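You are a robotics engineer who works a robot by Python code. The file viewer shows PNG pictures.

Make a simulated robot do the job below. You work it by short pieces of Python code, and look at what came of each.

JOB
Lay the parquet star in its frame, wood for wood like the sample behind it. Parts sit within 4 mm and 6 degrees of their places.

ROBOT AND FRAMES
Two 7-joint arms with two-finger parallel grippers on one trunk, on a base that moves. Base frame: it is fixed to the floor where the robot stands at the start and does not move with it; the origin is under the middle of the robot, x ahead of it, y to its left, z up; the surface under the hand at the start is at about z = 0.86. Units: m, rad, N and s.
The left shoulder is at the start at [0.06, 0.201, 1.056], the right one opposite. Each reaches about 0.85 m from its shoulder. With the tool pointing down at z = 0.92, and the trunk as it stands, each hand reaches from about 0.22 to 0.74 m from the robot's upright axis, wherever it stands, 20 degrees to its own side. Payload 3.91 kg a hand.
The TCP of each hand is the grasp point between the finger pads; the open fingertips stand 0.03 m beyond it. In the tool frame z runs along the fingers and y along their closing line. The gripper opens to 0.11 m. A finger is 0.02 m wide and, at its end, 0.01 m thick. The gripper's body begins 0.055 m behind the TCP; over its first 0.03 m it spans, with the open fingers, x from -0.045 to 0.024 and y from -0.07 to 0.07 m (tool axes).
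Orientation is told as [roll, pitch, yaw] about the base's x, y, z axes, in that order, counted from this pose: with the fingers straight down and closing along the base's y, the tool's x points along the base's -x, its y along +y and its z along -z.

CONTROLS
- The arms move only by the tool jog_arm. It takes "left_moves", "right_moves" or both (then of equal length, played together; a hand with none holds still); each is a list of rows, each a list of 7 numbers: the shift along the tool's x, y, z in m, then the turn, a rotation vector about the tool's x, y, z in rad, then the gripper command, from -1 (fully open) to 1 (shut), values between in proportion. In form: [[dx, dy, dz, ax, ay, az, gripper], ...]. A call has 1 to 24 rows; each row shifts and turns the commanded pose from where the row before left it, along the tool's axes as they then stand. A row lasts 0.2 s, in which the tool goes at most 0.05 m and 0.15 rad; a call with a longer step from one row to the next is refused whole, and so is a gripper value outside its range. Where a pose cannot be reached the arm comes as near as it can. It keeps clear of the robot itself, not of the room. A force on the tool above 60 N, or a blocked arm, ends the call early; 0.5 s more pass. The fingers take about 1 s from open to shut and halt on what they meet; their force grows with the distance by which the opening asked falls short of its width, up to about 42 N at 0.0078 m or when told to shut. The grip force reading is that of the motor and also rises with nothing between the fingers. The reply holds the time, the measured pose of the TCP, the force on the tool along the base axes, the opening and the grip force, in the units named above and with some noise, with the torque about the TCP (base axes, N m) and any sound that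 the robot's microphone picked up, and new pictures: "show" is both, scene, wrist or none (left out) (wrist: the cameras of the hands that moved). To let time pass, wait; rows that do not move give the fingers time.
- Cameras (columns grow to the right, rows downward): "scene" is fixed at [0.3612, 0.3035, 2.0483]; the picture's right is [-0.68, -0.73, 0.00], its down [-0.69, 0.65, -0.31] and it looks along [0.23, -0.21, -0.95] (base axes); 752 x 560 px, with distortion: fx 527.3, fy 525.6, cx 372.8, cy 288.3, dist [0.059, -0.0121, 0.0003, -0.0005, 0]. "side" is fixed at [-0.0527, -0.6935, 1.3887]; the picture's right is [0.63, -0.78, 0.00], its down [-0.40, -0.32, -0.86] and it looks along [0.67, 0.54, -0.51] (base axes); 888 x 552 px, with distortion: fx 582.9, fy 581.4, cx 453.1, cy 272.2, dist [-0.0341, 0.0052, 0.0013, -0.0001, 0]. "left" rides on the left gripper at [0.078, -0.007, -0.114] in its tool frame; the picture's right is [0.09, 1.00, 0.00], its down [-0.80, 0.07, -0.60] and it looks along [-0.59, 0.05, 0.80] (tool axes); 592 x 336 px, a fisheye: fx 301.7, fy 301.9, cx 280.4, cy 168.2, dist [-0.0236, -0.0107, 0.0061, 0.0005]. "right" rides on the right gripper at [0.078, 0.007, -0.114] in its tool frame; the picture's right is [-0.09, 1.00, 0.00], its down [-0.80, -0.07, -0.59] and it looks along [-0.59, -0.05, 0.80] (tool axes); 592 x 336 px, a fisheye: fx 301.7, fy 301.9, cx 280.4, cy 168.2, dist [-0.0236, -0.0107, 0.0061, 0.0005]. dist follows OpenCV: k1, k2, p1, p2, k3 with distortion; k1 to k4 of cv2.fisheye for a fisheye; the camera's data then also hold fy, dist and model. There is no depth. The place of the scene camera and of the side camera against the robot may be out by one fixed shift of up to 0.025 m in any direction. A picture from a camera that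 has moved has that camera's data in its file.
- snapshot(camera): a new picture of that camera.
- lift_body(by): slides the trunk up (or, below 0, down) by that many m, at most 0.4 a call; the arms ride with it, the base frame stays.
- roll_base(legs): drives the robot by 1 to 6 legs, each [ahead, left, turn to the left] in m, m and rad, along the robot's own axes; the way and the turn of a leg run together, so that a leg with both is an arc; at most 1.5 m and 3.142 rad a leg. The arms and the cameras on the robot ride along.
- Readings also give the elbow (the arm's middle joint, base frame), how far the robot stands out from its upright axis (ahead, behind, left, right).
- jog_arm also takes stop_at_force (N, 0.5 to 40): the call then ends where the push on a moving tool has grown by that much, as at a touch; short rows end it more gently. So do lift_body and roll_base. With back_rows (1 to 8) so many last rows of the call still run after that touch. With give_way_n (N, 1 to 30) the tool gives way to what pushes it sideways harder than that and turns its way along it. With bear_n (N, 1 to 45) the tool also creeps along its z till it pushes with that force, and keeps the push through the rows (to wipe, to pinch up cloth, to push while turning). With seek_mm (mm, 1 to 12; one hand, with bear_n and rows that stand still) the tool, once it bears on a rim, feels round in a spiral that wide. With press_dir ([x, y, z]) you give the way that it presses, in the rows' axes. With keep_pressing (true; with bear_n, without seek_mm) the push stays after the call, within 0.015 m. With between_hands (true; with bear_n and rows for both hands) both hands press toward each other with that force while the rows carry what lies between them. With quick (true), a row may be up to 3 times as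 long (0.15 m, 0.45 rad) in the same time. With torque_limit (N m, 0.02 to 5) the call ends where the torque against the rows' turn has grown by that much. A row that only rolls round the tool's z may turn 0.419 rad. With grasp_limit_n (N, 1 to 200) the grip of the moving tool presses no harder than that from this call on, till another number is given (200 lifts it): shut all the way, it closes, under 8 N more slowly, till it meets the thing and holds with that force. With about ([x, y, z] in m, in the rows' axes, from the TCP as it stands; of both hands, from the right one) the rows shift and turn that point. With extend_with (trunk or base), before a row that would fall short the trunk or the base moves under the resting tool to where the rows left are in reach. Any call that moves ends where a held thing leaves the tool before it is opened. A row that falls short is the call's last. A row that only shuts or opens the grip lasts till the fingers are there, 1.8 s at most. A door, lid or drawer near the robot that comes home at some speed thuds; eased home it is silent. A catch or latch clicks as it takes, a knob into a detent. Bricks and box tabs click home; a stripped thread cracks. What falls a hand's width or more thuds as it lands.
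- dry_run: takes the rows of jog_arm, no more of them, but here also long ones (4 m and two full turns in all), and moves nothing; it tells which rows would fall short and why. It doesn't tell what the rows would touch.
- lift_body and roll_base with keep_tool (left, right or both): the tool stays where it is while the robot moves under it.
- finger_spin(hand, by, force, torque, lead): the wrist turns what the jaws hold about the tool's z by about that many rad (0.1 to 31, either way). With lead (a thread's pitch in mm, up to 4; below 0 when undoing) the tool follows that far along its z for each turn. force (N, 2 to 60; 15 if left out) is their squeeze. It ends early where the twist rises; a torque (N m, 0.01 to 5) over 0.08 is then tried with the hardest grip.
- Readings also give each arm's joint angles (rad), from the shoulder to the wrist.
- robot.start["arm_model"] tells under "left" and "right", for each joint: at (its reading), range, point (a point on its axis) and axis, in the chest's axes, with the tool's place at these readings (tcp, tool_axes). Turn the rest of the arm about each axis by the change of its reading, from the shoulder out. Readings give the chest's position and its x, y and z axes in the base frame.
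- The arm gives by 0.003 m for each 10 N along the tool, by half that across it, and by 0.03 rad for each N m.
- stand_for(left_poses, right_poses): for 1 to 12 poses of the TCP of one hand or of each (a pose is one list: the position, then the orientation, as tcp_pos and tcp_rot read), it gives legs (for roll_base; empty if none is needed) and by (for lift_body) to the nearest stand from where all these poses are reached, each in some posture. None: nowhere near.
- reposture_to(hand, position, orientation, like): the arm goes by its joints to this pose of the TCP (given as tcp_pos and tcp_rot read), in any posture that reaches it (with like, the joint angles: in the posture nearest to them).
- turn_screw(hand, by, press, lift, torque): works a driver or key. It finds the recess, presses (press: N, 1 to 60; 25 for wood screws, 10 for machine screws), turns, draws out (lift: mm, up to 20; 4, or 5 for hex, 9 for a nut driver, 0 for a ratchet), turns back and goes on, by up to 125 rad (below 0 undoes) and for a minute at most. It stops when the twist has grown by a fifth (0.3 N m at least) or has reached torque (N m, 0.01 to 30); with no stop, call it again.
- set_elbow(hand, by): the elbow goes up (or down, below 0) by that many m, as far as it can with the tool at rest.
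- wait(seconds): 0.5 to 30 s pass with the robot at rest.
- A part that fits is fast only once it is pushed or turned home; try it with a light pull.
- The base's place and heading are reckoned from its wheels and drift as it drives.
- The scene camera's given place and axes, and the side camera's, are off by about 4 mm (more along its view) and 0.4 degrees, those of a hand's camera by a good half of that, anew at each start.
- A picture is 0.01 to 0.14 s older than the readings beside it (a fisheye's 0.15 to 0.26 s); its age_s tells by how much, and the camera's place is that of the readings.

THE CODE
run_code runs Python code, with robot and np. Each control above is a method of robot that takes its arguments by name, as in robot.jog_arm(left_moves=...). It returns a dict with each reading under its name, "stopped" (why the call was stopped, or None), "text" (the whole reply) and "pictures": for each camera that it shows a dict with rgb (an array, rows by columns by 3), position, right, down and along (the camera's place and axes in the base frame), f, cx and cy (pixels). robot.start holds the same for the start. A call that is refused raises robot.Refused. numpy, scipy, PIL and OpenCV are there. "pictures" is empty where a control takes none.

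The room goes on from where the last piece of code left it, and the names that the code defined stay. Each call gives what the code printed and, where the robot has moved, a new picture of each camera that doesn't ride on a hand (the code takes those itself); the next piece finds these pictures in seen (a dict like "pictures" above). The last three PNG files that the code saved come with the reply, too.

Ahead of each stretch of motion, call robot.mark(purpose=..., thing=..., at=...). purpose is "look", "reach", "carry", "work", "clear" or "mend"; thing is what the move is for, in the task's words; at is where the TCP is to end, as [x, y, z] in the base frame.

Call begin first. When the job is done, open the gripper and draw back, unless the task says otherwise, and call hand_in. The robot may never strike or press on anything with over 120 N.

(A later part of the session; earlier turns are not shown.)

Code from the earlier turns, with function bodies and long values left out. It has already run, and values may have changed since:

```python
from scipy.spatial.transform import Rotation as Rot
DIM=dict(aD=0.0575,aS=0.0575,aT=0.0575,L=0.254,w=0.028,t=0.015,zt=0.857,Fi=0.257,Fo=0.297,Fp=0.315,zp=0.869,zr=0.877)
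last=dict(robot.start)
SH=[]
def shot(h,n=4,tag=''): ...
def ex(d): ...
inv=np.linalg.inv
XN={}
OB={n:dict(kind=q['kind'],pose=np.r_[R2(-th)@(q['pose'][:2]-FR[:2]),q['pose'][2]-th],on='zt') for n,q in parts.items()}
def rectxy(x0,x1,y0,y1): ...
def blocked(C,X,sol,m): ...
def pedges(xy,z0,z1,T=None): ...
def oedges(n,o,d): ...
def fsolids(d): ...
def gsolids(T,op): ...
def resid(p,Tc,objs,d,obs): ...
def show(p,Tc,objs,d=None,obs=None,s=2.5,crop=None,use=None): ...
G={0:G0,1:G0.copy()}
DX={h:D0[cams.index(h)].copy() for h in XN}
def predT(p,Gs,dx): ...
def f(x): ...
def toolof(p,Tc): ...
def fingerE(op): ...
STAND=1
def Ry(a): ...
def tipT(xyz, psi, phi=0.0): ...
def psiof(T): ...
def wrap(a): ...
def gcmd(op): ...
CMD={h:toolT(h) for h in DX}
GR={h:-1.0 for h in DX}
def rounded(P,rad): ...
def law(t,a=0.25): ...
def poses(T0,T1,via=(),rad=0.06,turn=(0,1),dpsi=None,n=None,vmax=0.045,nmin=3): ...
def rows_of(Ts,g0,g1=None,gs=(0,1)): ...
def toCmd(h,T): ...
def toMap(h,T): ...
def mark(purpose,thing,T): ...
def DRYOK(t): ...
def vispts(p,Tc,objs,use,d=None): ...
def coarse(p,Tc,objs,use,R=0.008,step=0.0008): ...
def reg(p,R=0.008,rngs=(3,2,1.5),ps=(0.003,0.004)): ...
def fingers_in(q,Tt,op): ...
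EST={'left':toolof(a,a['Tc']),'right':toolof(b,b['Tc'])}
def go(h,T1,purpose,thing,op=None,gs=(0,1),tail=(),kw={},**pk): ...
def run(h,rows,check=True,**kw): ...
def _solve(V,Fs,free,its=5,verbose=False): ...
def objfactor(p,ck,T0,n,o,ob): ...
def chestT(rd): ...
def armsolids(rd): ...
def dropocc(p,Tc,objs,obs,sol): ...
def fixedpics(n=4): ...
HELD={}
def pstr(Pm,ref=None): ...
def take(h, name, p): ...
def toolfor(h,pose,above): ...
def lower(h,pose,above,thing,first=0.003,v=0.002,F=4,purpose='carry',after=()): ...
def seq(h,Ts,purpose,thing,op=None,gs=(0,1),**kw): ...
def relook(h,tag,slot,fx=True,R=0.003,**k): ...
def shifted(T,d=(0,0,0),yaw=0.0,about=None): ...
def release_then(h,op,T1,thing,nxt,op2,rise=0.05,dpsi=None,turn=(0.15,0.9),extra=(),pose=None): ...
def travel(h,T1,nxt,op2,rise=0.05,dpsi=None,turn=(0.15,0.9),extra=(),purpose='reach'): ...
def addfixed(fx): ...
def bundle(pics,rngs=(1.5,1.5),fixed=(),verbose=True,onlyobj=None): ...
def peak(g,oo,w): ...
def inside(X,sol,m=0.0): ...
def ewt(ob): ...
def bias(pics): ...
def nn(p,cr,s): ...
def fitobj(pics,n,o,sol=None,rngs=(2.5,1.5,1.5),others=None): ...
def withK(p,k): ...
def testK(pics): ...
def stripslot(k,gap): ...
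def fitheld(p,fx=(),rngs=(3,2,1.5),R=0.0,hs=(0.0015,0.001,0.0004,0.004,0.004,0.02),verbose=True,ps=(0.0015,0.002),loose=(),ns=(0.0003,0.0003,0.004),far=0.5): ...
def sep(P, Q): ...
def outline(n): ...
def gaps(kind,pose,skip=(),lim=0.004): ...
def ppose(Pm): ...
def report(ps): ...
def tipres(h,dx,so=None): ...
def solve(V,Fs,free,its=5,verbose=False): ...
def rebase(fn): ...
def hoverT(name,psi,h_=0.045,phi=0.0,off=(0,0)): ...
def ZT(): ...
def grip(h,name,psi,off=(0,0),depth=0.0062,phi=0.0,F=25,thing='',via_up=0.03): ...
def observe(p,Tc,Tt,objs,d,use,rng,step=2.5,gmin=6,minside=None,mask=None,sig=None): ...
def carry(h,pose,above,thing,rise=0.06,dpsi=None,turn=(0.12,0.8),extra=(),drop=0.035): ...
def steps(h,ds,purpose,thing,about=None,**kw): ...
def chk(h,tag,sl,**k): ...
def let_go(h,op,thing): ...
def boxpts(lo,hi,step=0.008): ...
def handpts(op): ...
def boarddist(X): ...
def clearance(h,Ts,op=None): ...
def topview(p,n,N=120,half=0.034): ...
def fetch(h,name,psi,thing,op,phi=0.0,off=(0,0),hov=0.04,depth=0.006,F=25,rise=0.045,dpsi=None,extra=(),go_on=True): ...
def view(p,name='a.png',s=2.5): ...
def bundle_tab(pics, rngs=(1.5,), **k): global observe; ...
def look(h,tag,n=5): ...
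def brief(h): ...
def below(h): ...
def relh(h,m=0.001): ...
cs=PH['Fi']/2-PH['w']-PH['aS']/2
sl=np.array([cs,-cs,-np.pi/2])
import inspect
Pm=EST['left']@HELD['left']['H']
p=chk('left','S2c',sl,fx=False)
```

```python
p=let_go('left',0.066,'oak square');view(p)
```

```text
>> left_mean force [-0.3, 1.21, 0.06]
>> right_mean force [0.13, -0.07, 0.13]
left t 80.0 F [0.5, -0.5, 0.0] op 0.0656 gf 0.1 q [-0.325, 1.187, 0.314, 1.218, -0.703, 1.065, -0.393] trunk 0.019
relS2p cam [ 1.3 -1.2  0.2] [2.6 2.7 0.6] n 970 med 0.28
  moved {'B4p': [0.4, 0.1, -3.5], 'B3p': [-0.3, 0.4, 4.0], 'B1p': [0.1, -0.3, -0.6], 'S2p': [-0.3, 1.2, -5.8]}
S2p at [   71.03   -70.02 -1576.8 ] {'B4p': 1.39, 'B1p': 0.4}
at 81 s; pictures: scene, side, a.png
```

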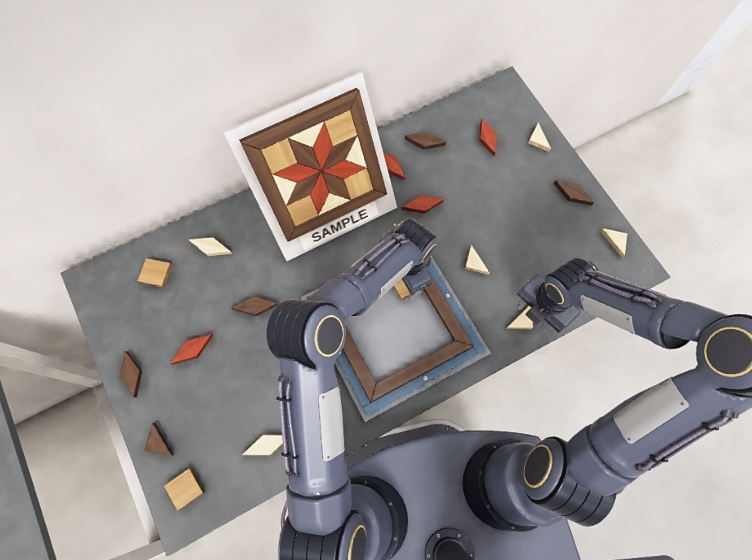

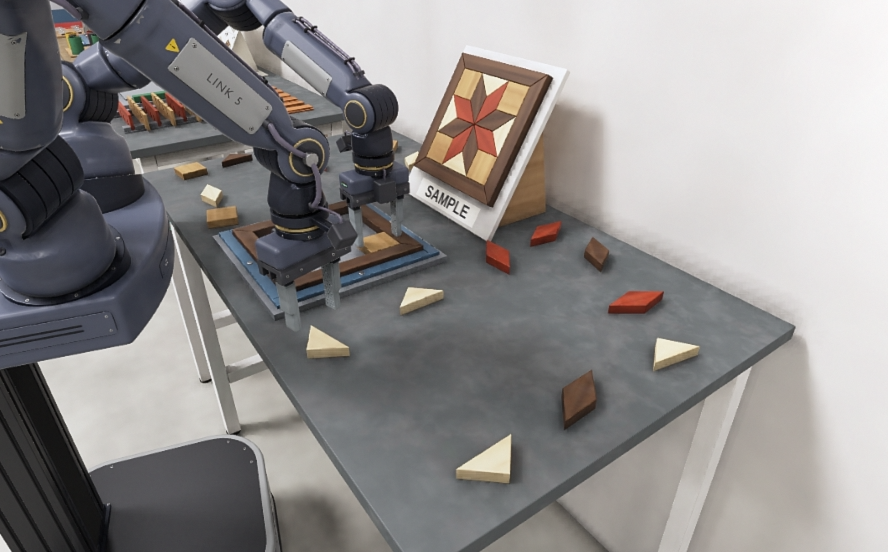

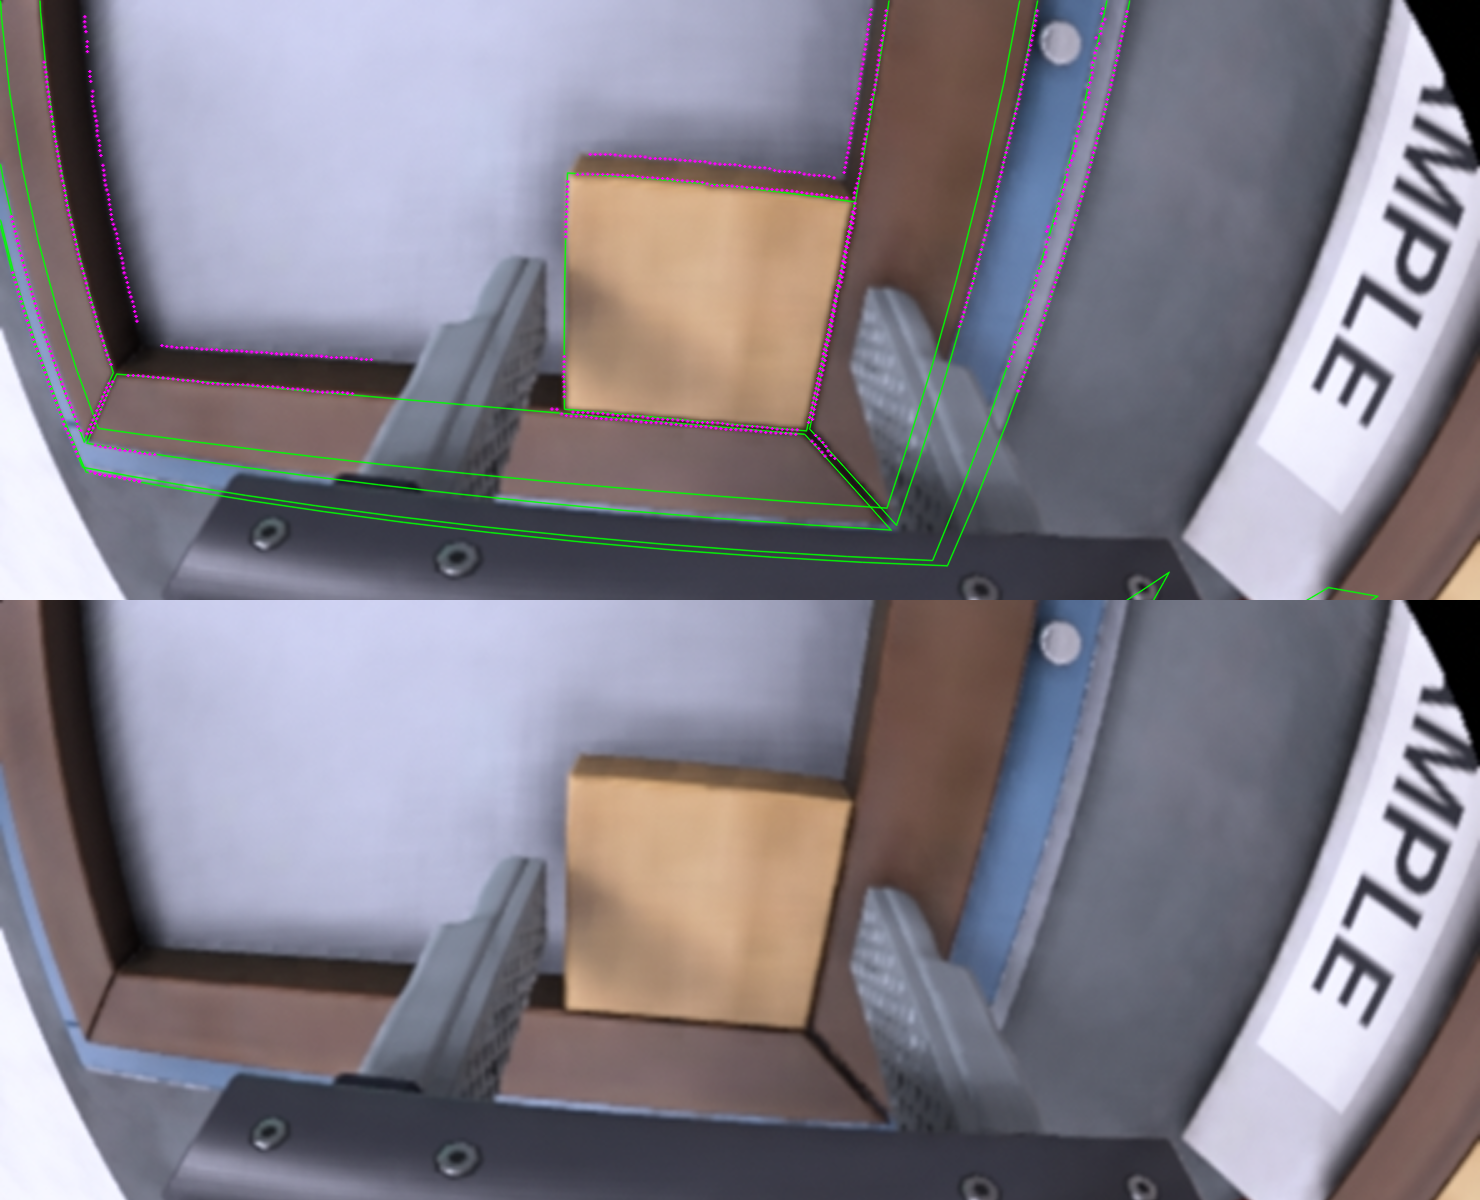

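```python
print(OB['S4']['pose'],np.degrees(psiof(EST['left'])))
p=fetch('left','S4',OB['S4']['pose'][2],'oak square',0.074,depth=0.0055);view(p)
```

```text
[-0.11680614  0.2392372  -1.83083551] -89.97119784904342
left t 83.6 F [-0.2, 0.7, 0.2] op 0.0737 gf 0.1 q [0.099, 0.351, 0.239, 2.524, -0.988, 0.525, -0.522] trunk 0.019
hovS4 cam [ 0.5 -0.4 -1. ] [ 2.1  0.6 -0.5] n 503 med 0.19
  moved {'S4': [0.1, -0.1, -1.6], 'B2p': [-0.1, -0.5, -6.8], 'B1p': [0.1, -0.1, -2.4]}
left t 86.2 F [1.2, 0.1, 1.3] op 0.0566 gf 21.9 q [0.016, 0.557, 0.063, 2.512, -1.347, 0.389, -0.204] trunk 0.019
gripS4 cam [ 0.5 -0.6 -0.2] [-0.   0.9  0.8] n 404 med 0.17
  held d [0.07 0.07 0.55] [ 0.4 -0.4 -1.2] sd [0.14 0.11 0.22 2.92 2.55 3.74] n 135
tool-aim [ 0.4 -1.1 -1.8] moved by the grip: xy [ 0.58 -0.88] mm yaw 1.7 mrad, -11.9 over floor, tilt [1.3 0.3] tip in part [ 0.21 -0.28  9.46] op 0.0566
at 87 s; pictures: scene, side, a.png
```

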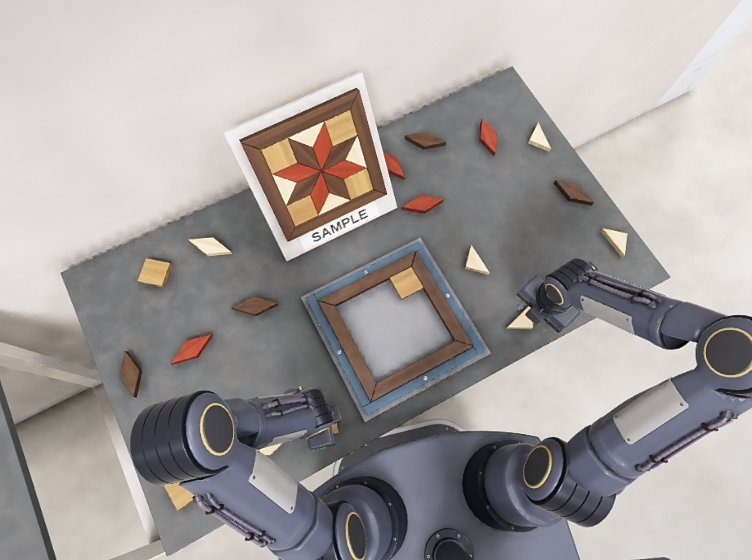

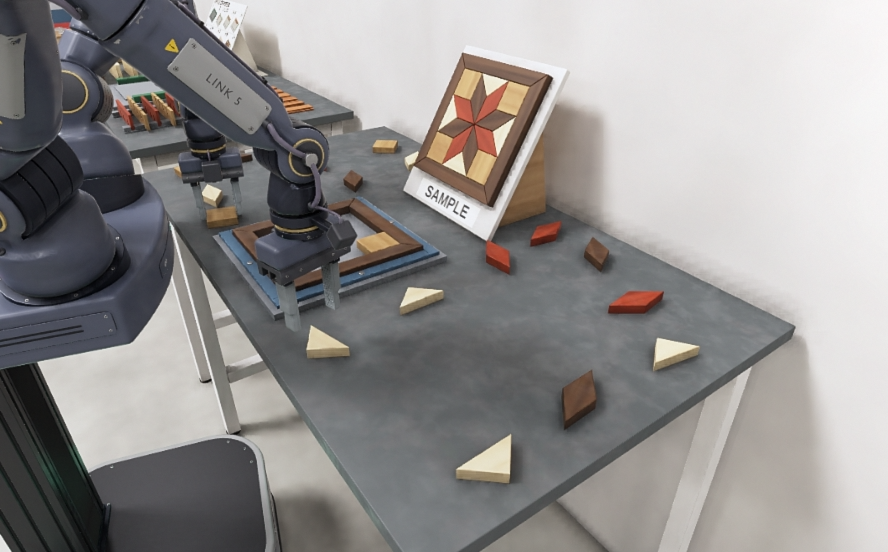

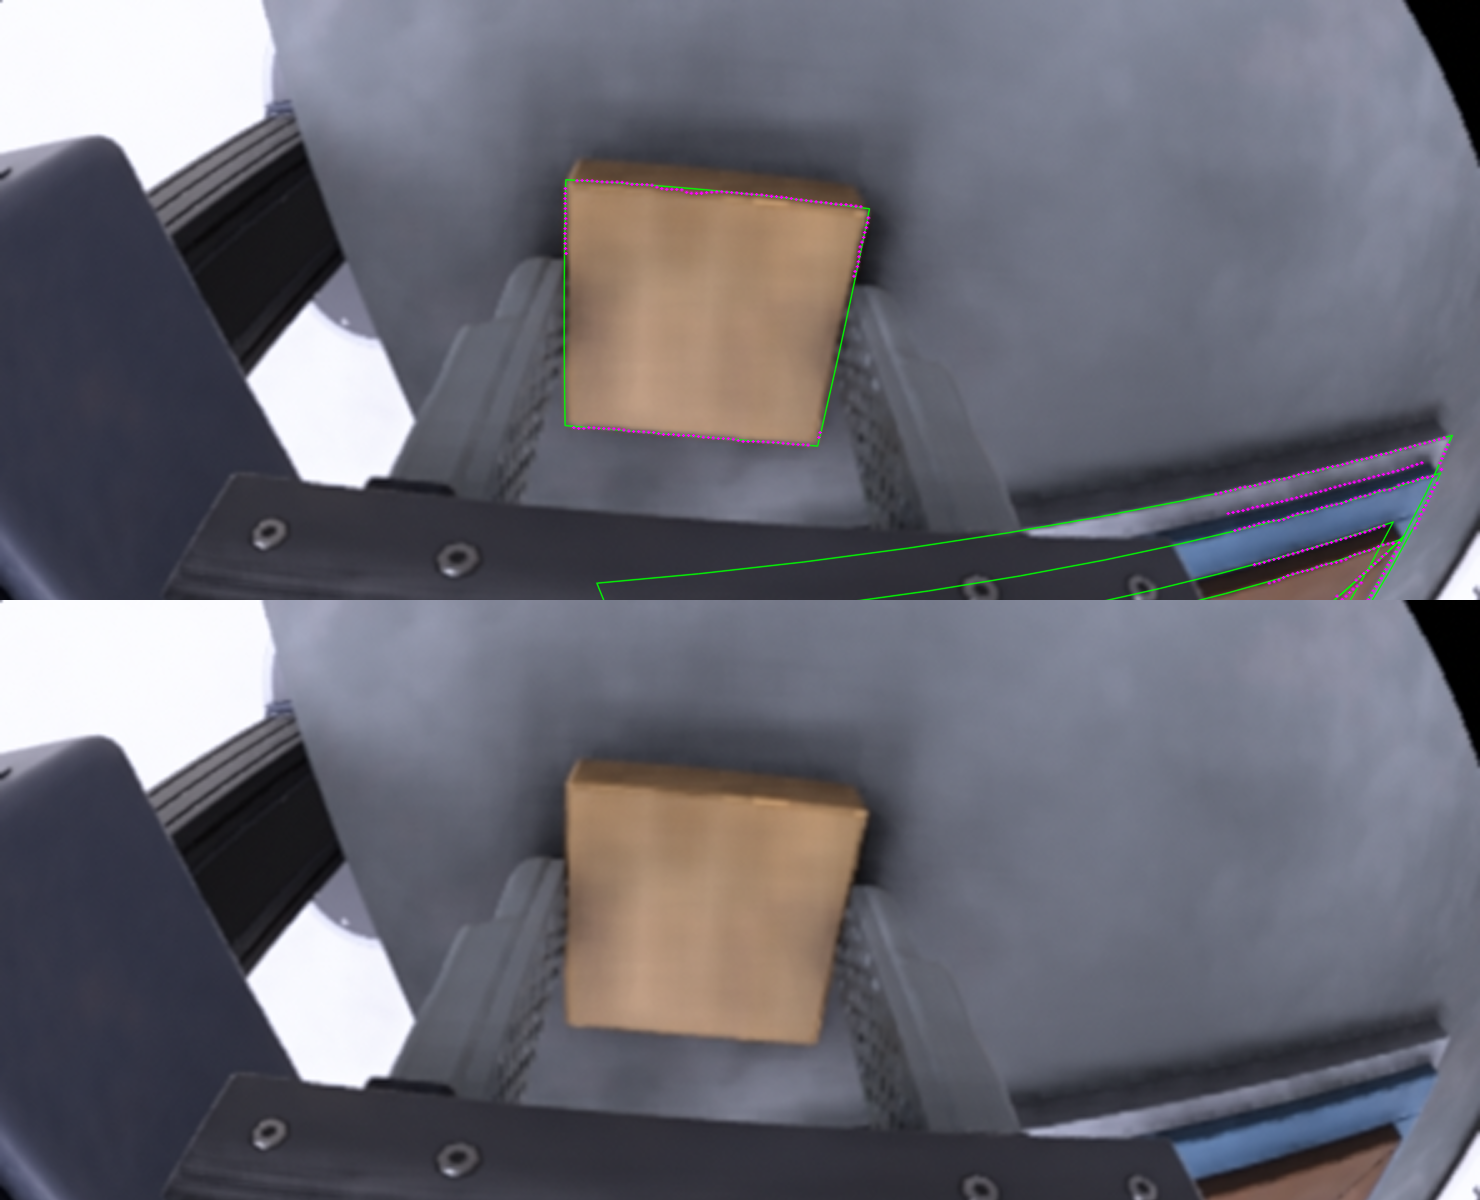

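```python
src=inspect.getsource(fitheld);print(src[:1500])
OB['B2p']['pose']=np.array([-0.00022,0.1150,np.pi]);OB['B1p']['pose']=np.array([0.1148,0.0008,np.pi/2+0.002])
sl=np.array([-cs,cs,-np.pi/2]);print(below('left'),relh('left'))
carry('left',sl+[0.004,-0.004,0],relh('left')+0.0015,'oak square',rise=0.05);steps.aim=EST['left'].copy()
p=chk('left','S4a',sl,fx=False,R=0.004,hs=(0.0005,0.0003,0.0005,0.008,0.008,0.008));view(p)
```

```text
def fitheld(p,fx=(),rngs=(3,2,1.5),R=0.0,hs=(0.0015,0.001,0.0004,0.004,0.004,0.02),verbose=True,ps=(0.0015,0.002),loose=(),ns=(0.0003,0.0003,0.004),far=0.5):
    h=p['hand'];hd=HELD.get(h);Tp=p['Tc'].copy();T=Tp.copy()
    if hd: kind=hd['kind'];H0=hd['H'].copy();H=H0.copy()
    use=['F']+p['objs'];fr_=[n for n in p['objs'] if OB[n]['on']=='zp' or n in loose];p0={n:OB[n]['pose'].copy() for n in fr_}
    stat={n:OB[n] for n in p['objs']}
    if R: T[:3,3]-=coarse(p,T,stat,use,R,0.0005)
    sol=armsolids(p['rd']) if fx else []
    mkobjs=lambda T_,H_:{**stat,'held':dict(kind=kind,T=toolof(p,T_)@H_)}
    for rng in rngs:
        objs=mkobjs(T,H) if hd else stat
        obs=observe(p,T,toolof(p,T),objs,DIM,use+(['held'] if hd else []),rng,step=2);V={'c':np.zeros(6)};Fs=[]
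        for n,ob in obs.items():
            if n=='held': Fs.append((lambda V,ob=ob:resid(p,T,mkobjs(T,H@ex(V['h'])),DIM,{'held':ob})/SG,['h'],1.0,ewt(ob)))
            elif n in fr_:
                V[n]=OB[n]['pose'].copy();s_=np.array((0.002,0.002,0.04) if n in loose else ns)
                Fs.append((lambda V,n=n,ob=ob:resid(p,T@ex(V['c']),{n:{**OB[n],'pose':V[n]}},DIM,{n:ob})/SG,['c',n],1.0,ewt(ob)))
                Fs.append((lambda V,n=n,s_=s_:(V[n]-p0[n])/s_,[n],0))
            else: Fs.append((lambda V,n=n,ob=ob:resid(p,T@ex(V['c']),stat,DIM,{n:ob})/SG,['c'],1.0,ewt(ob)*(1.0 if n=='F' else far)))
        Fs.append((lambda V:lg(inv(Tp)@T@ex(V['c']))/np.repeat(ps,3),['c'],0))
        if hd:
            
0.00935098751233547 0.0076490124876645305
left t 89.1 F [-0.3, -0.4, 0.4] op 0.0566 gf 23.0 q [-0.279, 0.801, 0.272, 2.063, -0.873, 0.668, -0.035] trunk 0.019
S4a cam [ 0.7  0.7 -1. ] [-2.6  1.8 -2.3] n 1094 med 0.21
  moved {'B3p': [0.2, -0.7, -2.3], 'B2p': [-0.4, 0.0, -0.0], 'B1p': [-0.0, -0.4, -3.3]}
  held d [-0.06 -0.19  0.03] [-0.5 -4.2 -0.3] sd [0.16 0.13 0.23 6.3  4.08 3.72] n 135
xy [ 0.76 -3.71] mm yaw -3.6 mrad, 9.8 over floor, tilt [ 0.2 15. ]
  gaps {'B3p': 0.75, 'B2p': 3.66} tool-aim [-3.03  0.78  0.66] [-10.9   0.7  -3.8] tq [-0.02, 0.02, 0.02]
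at 90 s; pictures: scene, side, a.png
```

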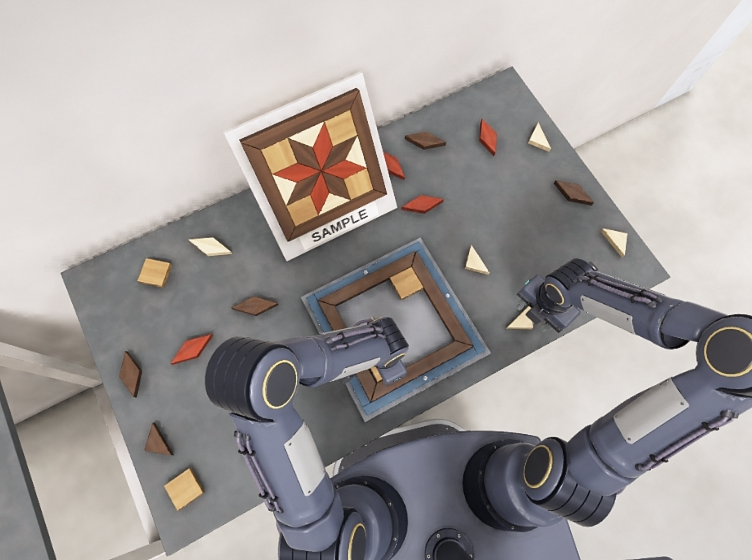

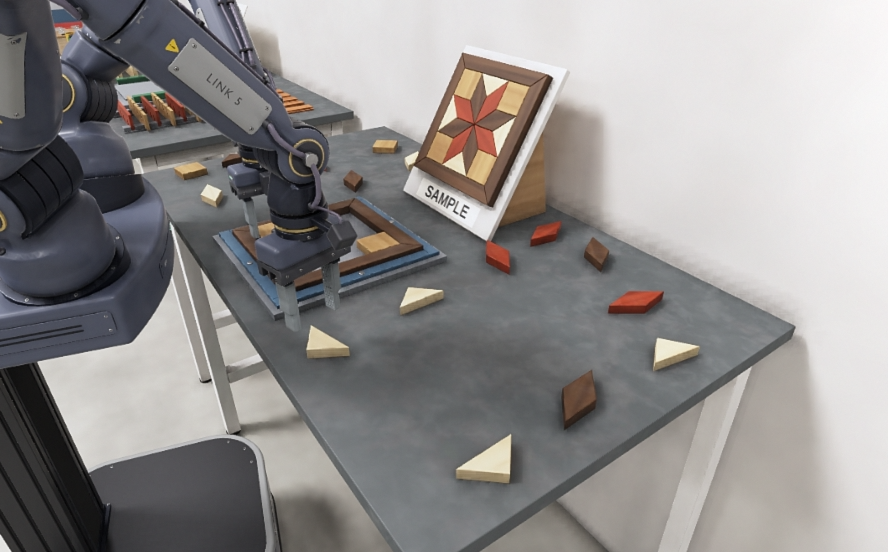

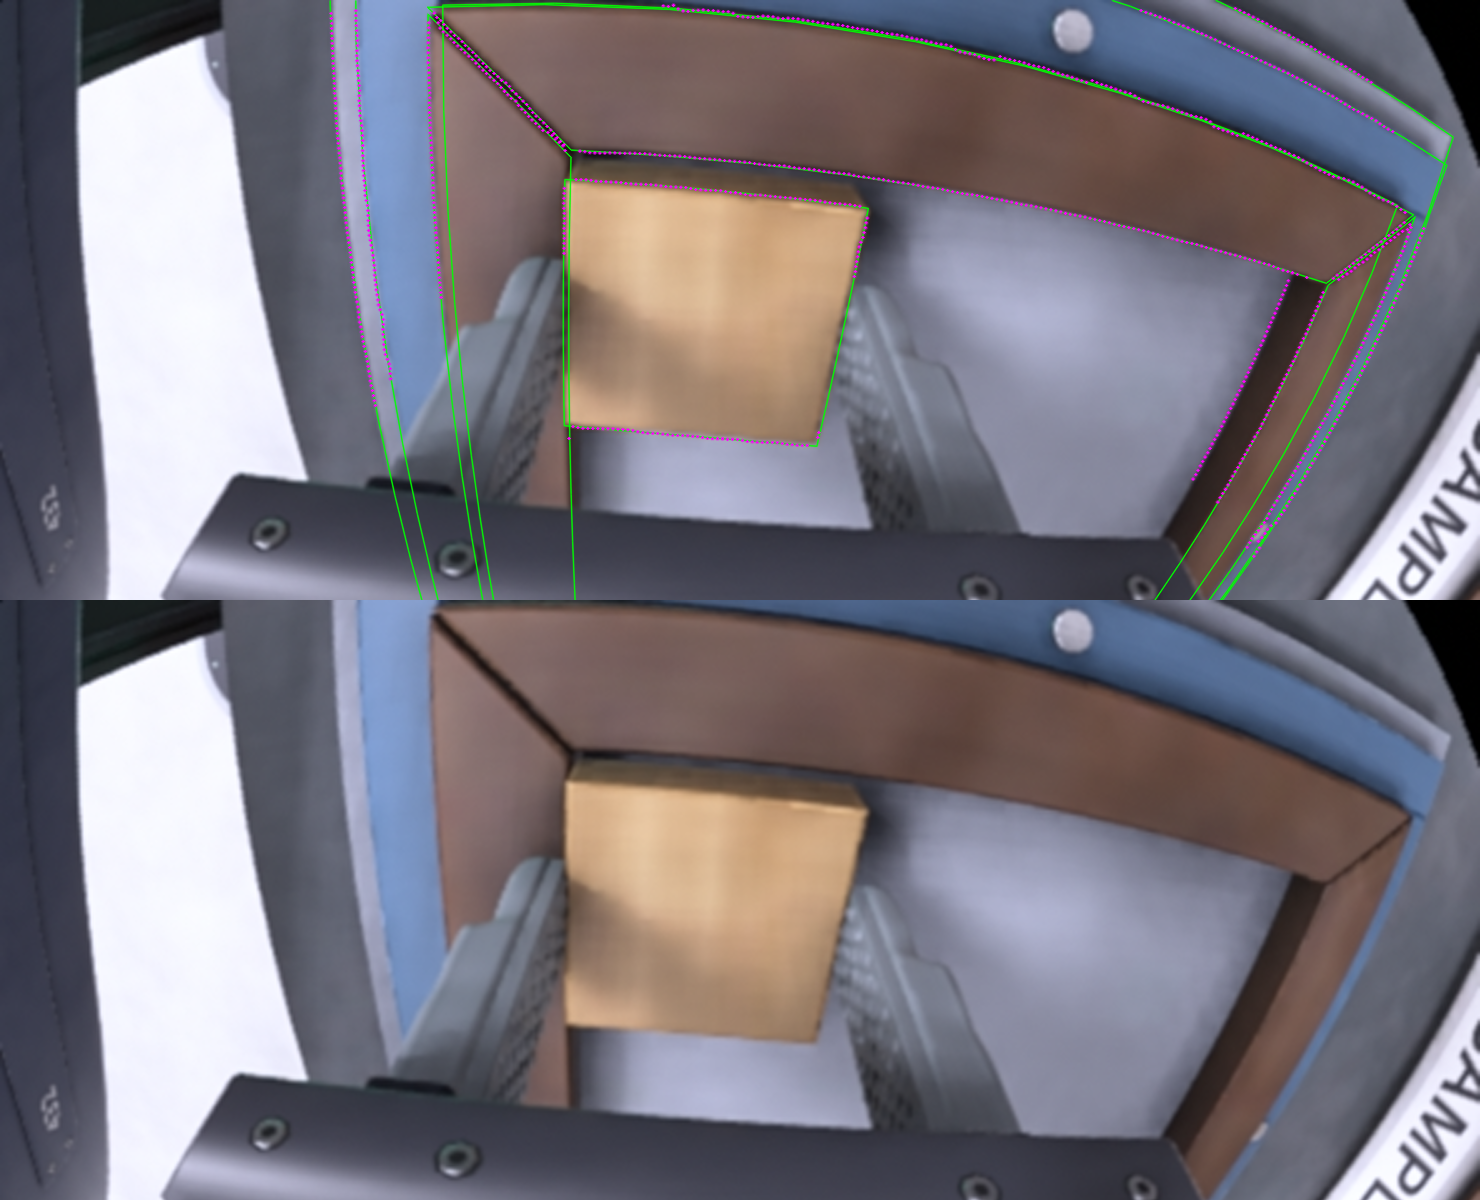

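```python
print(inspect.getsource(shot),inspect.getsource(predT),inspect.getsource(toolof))
for q in SH:
    if 'cmd' in q and q.get('stand')==1:
        Tt=toolof(q,q['Tc']);Tn=inv(G[1])@q['cmd']
        print(q['hand'],q['tag'].ljust(9),(Tt[:3,3]*1e3).round(0),round(np.degrees(psiof(Tt))),'true-cmd',((Tt-Tn)[:3,3]*1e3).round(1),(Rot.from_matrix(Tt[:3,:3]@Tn[:3,:3].T).as_rotvec()*1e3).round(1))
```

```text
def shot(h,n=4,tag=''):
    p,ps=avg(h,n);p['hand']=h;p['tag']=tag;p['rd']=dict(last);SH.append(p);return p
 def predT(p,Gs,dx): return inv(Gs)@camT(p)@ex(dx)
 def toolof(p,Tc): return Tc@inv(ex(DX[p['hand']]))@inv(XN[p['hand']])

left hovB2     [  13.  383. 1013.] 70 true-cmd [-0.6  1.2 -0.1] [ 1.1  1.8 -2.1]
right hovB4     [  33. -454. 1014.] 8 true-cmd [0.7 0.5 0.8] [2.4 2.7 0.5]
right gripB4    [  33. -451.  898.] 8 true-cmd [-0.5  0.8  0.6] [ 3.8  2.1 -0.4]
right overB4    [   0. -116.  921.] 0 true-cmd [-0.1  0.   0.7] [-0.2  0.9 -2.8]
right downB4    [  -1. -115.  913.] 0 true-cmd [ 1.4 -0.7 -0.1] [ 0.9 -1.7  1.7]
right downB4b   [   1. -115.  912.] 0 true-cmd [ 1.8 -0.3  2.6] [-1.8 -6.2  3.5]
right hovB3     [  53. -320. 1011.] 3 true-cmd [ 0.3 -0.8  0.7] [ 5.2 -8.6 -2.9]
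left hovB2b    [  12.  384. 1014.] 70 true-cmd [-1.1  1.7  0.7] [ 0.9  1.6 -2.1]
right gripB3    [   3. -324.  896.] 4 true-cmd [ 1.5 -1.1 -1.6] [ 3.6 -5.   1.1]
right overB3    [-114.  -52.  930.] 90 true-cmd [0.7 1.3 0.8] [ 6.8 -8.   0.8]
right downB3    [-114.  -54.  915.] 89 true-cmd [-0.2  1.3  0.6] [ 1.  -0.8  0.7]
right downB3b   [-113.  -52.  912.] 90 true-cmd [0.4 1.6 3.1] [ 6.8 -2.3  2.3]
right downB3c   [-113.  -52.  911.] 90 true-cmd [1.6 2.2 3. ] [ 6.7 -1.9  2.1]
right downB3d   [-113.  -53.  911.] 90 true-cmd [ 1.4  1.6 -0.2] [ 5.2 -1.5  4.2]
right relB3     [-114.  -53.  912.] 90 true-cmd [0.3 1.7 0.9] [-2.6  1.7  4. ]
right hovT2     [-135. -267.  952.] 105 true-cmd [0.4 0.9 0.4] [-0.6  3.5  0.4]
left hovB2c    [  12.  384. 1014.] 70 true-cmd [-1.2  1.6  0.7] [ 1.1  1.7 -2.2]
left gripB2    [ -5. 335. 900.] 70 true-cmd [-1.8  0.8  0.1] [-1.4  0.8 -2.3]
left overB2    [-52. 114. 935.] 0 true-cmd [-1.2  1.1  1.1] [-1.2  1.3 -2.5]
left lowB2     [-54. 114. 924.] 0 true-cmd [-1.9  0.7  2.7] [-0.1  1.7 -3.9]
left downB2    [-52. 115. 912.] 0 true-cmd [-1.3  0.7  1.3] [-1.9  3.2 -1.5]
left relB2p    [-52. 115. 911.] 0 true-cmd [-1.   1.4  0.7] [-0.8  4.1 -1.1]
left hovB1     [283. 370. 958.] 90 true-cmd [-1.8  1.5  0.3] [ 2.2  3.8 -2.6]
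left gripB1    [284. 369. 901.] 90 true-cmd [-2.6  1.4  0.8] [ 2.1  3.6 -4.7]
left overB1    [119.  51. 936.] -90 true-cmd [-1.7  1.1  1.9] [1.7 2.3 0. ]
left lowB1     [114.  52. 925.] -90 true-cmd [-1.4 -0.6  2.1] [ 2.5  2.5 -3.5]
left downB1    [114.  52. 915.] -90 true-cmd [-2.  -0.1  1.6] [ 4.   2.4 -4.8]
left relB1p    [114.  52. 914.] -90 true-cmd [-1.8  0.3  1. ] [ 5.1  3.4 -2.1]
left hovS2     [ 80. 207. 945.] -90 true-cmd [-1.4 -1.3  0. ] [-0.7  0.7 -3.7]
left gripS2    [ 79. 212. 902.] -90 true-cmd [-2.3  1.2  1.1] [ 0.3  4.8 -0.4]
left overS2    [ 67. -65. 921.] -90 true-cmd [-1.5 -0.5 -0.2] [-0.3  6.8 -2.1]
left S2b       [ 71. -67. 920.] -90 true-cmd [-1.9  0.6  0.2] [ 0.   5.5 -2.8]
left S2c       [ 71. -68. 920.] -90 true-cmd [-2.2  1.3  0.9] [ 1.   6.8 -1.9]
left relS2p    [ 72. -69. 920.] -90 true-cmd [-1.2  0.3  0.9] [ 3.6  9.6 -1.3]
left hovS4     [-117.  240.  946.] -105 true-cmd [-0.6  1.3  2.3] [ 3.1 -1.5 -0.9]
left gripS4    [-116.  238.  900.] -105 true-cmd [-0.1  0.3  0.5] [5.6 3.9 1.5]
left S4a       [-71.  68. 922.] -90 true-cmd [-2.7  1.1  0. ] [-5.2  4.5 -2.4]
at 90 s; pictures: none, as the robot has not moved
```

```python
OFF={'left':np.array([-1.7,0.6,0.9,0.5,4,-2.5])*1e-3,'right':np.array([0.6,1.0,0.6,2.5,-2,1.5])*1e-3}
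def offs(h,T,s=1):
    A=T.copy();A[:3,3]+=s*OFF[h][:3];A[:3,:3]=Rot.from_rotvec(s*OFF[h][3:]).as_matrix()@A[:3,:3];return A
def go_abs(h,T1,*a,**k):
    # long moves are aimed from the commanded pose, so that the last tracking error is not carried along
    E0=EST[h];EST[h]=inv(G[STAND])@CMD[h]
    try: r=go(h,offs(h,T1,-1),*a,**k)
    except Exception: EST[h]=E0;raise
    EST[h]=offs(h,EST[h]);steps.aim=EST[h].copy();return r
def carry(h,pose,above,thing,rise=0.05,dpsi=None,turn=(0.12,0.8),extra=(),drop=0.035,**kw):
    T1=toolfor(h,pose,above);A=inv(G[STAND])@CMD[h];a_=A[:3,3];B=offs(h,T1,-1);b_=B[:3,3];z=max(a_[2]+rise,b_[2]+drop)
    if dpsi is not None: dpsi=dpsi+wrap(psiof(B)-psiof(A)-dpsi)
    return go_abs(h,T1,'carry',thing,via=[[a_[0],a_[1],z],*extra,[b_[0],b_[1],z]],rad=[0.04]*(1+len(extra))+[0.022],turn=turn,dpsi=dpsi,vmax=0.036,**kw)
def travel(h,T1,nxt,op2,rise=0.05,dpsi=None,turn=(0.15,0.9),extra=(),purpose='reach'):
    A=inv(G[STAND])@CMD[h];a_=A[:3,3];B=offs(h,T1,-1);b_=B[:3,3];z=max(a_[2]+rise,b_[2])
    if dpsi is not None: dpsi=dpsi+wrap(psiof(B)-psiof(A)-dpsi)
    via=[[a_[0],a_[1],a_[2]+rise],*extra]+([[b_[0],b_[1],z]] if z>b_[2]+0.015 else [])
    return go_abs(h,T1,purpose,nxt,op=op2,gs=(0.3,0.85),via=via,rad=0.035,turn=turn,dpsi=dpsi,vmax=0.042)
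STIFF=(2e-5,2e-5,2e-4)
def fetch(h,name,psi,thing,op,phi=0.0,off=(0,0),hov=0.04,depth=0.006,F=25,rise=0.045,dpsi=None,extra=(),go_on=True,turn=(0.15,0.9)):
    travel(h,hoverT(name,psi,hov,phi,off),thing,op,rise=rise,dpsi=dpsi,extra=extra,turn=turn)
    a0=OB[name]['pose'][2];p=look(h,'hov'+name);fitheld(p,R=0.004,loose=[name],ns=STIFF)
    if not go_on or name not in p['obs'] or len(p['obs'][name])<60: return p
    return grip(h,name,psi+OB[name]['pose'][2]-a0,off=off,depth=depth,phi=phi,F=F,thing=thing)
src=inspect.getsource(grip).replace("ps=(0.001,0.003),verbose=False)","ps=(0.001,0.003),verbose=False,ns=STIFF)").replace("0.003,0.003,0.04),ps=(0.001,0.003))\n    tip","0.003,0.003,0.04),ps=(0.001,0.003),ns=STIFF)\n    tip")
print(src.count('STIFF'));GRIPSRC=src;exec(src)
steps('left',[(-0.4,2.0,-1.2,2),(-0.8,3.5,-2.1,3.6),(-1.0,4.3,-2.2,3.6)],'carry','oak square',stop_at_force=4)
HS=(0.0004,0.0002,0.0004,0.005,0.005,0.005)
p=chk('left','S4b',sl,fx=False,hs=HS);print(last['meanF'])
```

```text
2
left t 90.4 F [1.5, -1.4, 0.3] op 0.0566 gf 22.0 q [-0.276, 0.794, 0.265, 2.077, -0.88, 0.656, -0.03] trunk 0.019
S4b cam [ 0.2  1.9 -0.6] [-1.6  1.2 -1. ] n 1082 med 0.2
  moved {'B3p': [0.1, -0.5, 0.4], 'B2p': [-0.2, -0.1, -0.5], 'B1p': [-0.1, -0.5, -1.9]}
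  held d [-0.02 -0.01  0.01] [ 0.3 -0.7  0.8] sd [0.14 0.1  0.21 4.33 3.38 2.99] n 135
xy [ 0.29 -0.16] mm yaw -0.9 mrad, 8.6 over floor, tilt [-0.9 17.8]
  gaps {'B3p': 0.19, 'B2p': 0.16} tool-aim [ 0.5  -0.65  1.04] [-2.1 -1.3 -0.2] tq [-0.1, -0.04, 0.07]
[1.06, -1.22, -0.61]
at 91 s; pictures: scene, side
```

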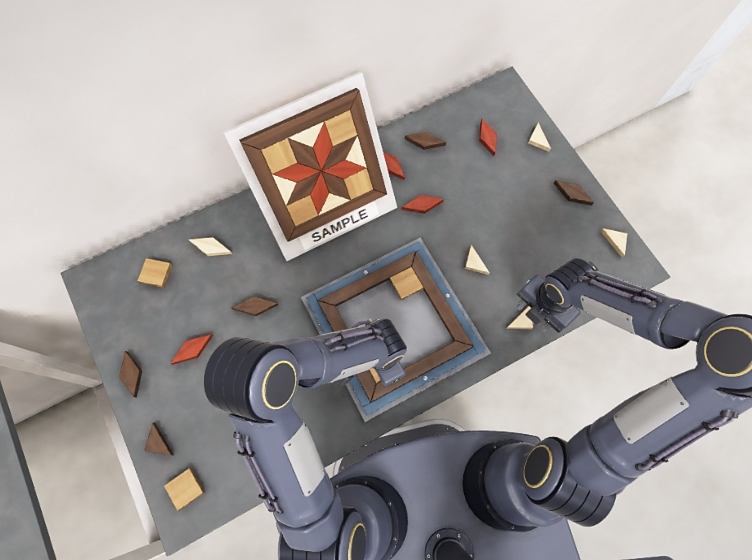

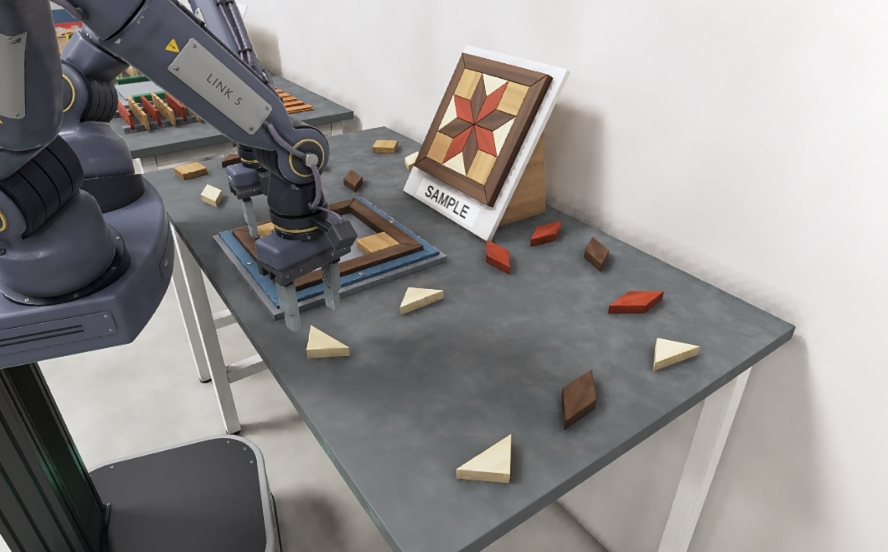

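```python
def let_go(h,op,thing,pre=None):
    n=HELD[h]['name']+'p';hd=HELD[h];rows=[];C0=CMD[h].copy()
    if pre is not None:
        T1=shifted(EST[h],np.array(pre[:3])*1e-3);rows=rows_of([EST[h],T1],GR[h])+[[0,0,0,0,0,0,GR[h]]]
    else: T1=EST[h]
    mark('clear',thing,G[STAND]@T1);run(h,rows+[[0,0,0,0,0,0,gcmd(op)]],check=False);EST[h]=EST[h]@inv(C0)@CMD[h]
    HELD.pop(h);Pm=EST[h]@hd['H'];OB[n]=dict(kind=hd['kind'],on='zp',pose=ppose(Pm));OB[n]['at_release']=OB[n]['pose'].copy()
    p=look(h,'rel'+n);p['Tc']=EST[h]@XN[h]@ex(DX[h]);fitheld(p,R=0.002,loose=[n],ns=(0.0004,0.0004,0.005),ps=(0.001,0.004))
    print(n,'at',(OB[n]['pose']*1e3).round(2),gaps(OB[n]['kind'],OB[n]['pose'],[n]));return p
p=let_go('left',0.066,'oak square',pre=(0.1,-0.1,-1.2));view(p)
```

```text
>> left_mean force [0.59, -1.2, 0.07]
>> right_mean force [0.1, -0.12, 0.03]
left t 92.0 F [-0.8, 0.1, -0.1] op 0.0655 gf 0.1 q [-0.284, 0.798, 0.258, 2.079, -0.887, 0.658, -0.019] trunk 0.019
relS4p cam [-1.3  0.   0.3] [ 6.3 -2.7  2.2] n 1234 med 0.24
  moved {'B3p': [-0.2, -0.1, -1.5], 'B2p': [-0.2, -0.1, 1.5], 'B1p': [-0.2, -0.5, 1.3], 'S4p': [-0.1, -0.6, 8.1]}
S4p at [  -71.13    70.51 -1563.59] {'B3p': 0.04, 'B2p': 0.55}
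at 93 s; pictures: scene, side, a.png
```

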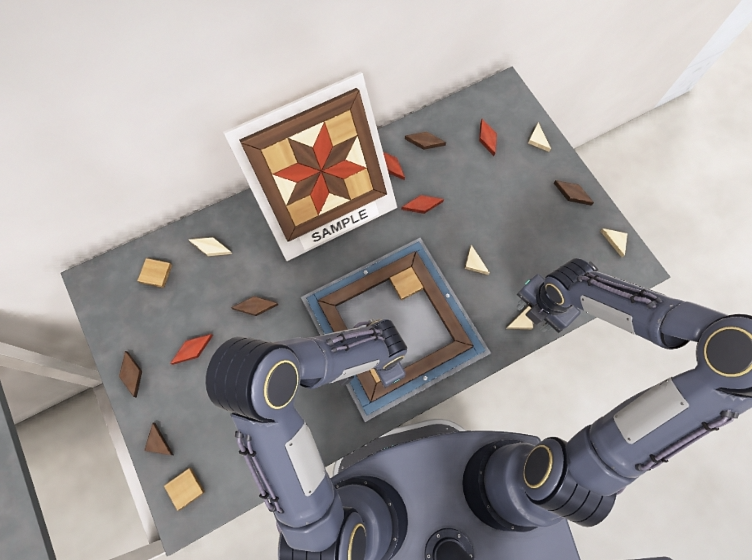

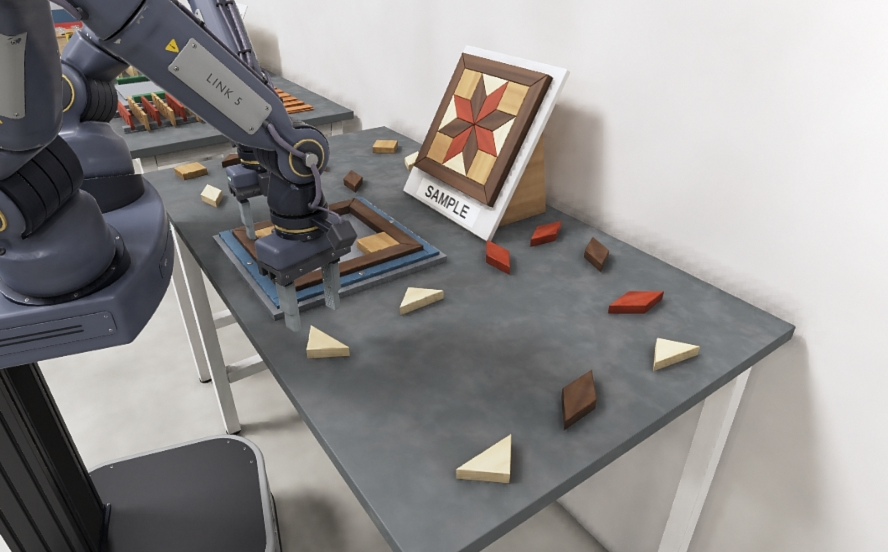

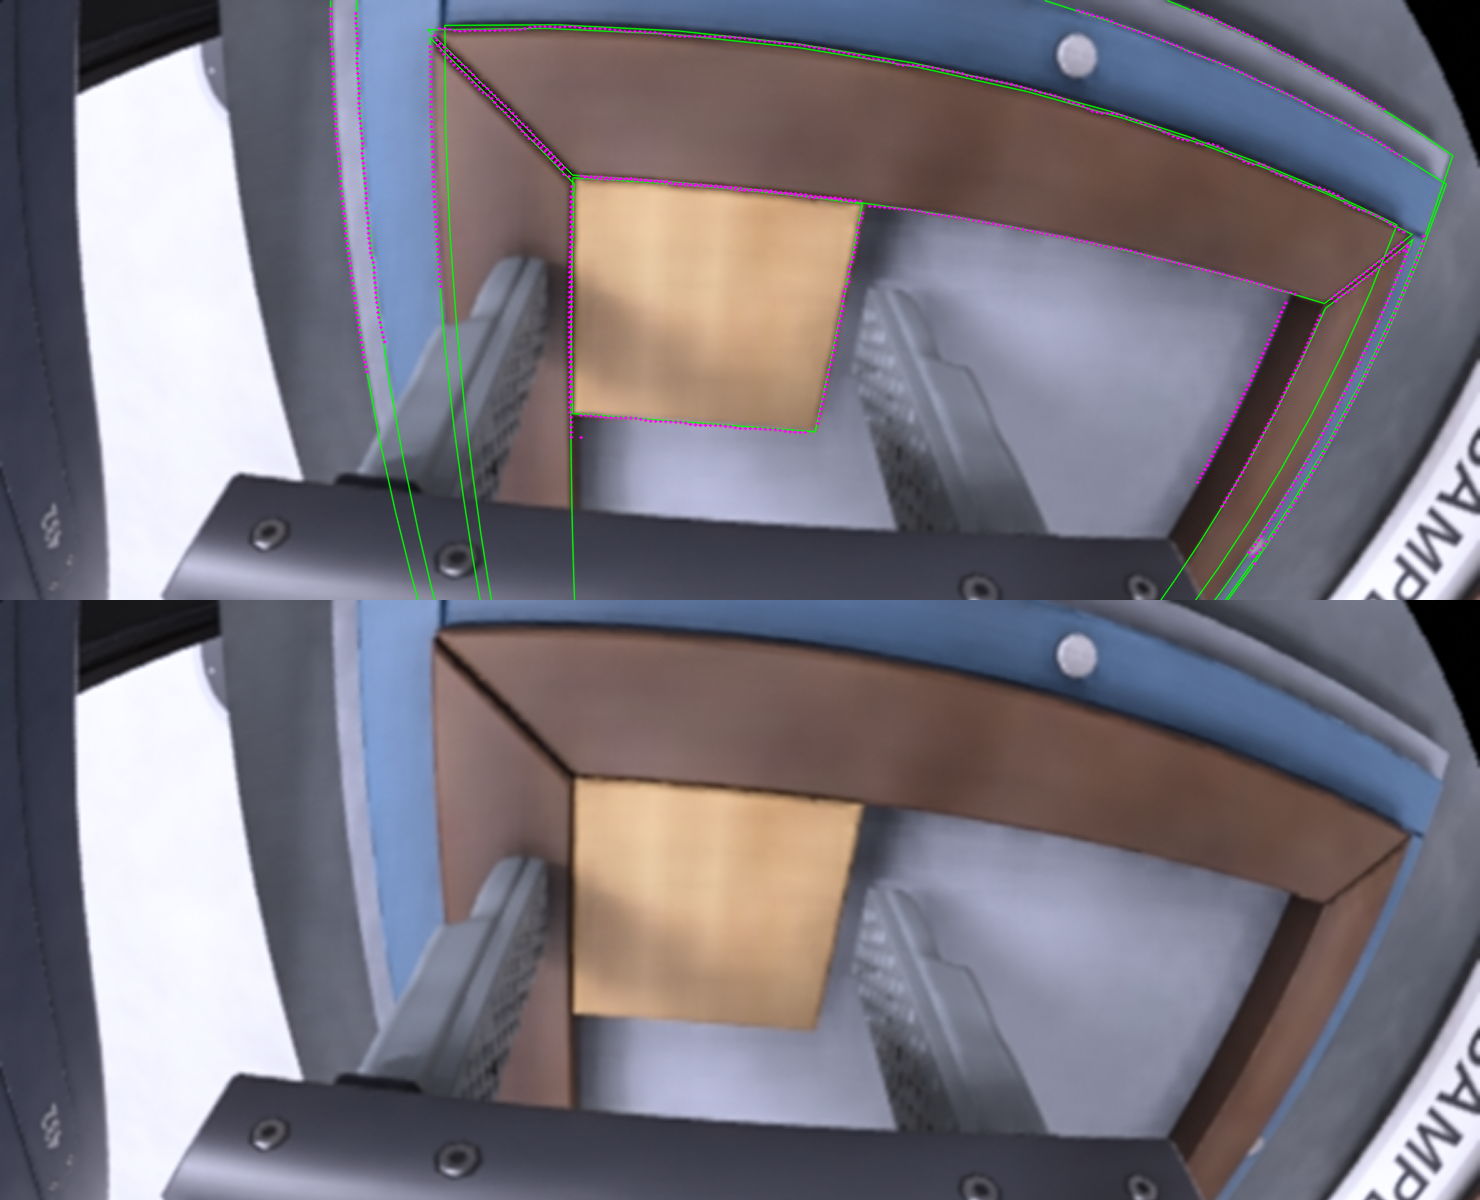

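```python
def tidy():
    # strips cannot move along their length by more than the frame allows
    for n,k in (('B1p',1),('B3p',1),('B2p',0),('B4p',0)): OB[n]['pose'][k]=np.clip(OB[n]['pose'][k],-0.0008,0.0008)
tidy()
p=fetch('left','S3',OB['S3']['pose'][2]+np.pi/2,'oak square',0.074,depth=0.0055,rise=0.04);view(p)
```

```text
left t 97.3 F [-0.4, -0.5, -0.6] op 0.0735 gf 0.1 q [0.826, 0.19, -0.286, 2.126, -0.194, 0.529, -0.567] trunk 0.019
hovS3 cam [-0.3  0.6 -2.1] [ 0.8  1.5 -0.4] n 337 med 0.26
  moved {'S3': [-0.1, 0.0, -8.1]}
left t 99.9 F [0.5, 0.2, 1.5] op 0.0565 gf 22.6 q [0.859, 0.33, -0.279, 2.135, -0.175, 0.377, -0.586] trunk 0.019
gripS3 cam [ 0.2 -0.2  0.2] [ 1.   0.2 -1.3] n 282 med 0.31
  held d [0.27 0.12 0.76] [ 0.5 -3.4 -3.2] sd [0.13 0.15 0.25 2.63 2.96 4.28] n 183
tool-aim [ 0.1 -1.1  0.7] moved by the grip: xy [-0.16 -0.75] mm yaw 5.0 mrad, -11.8 over floor, tilt [-3.3 -1. ] tip in part [ 0.34  0.23 11.76] op 0.0565
at 100 s; pictures: scene, side, a.png
```

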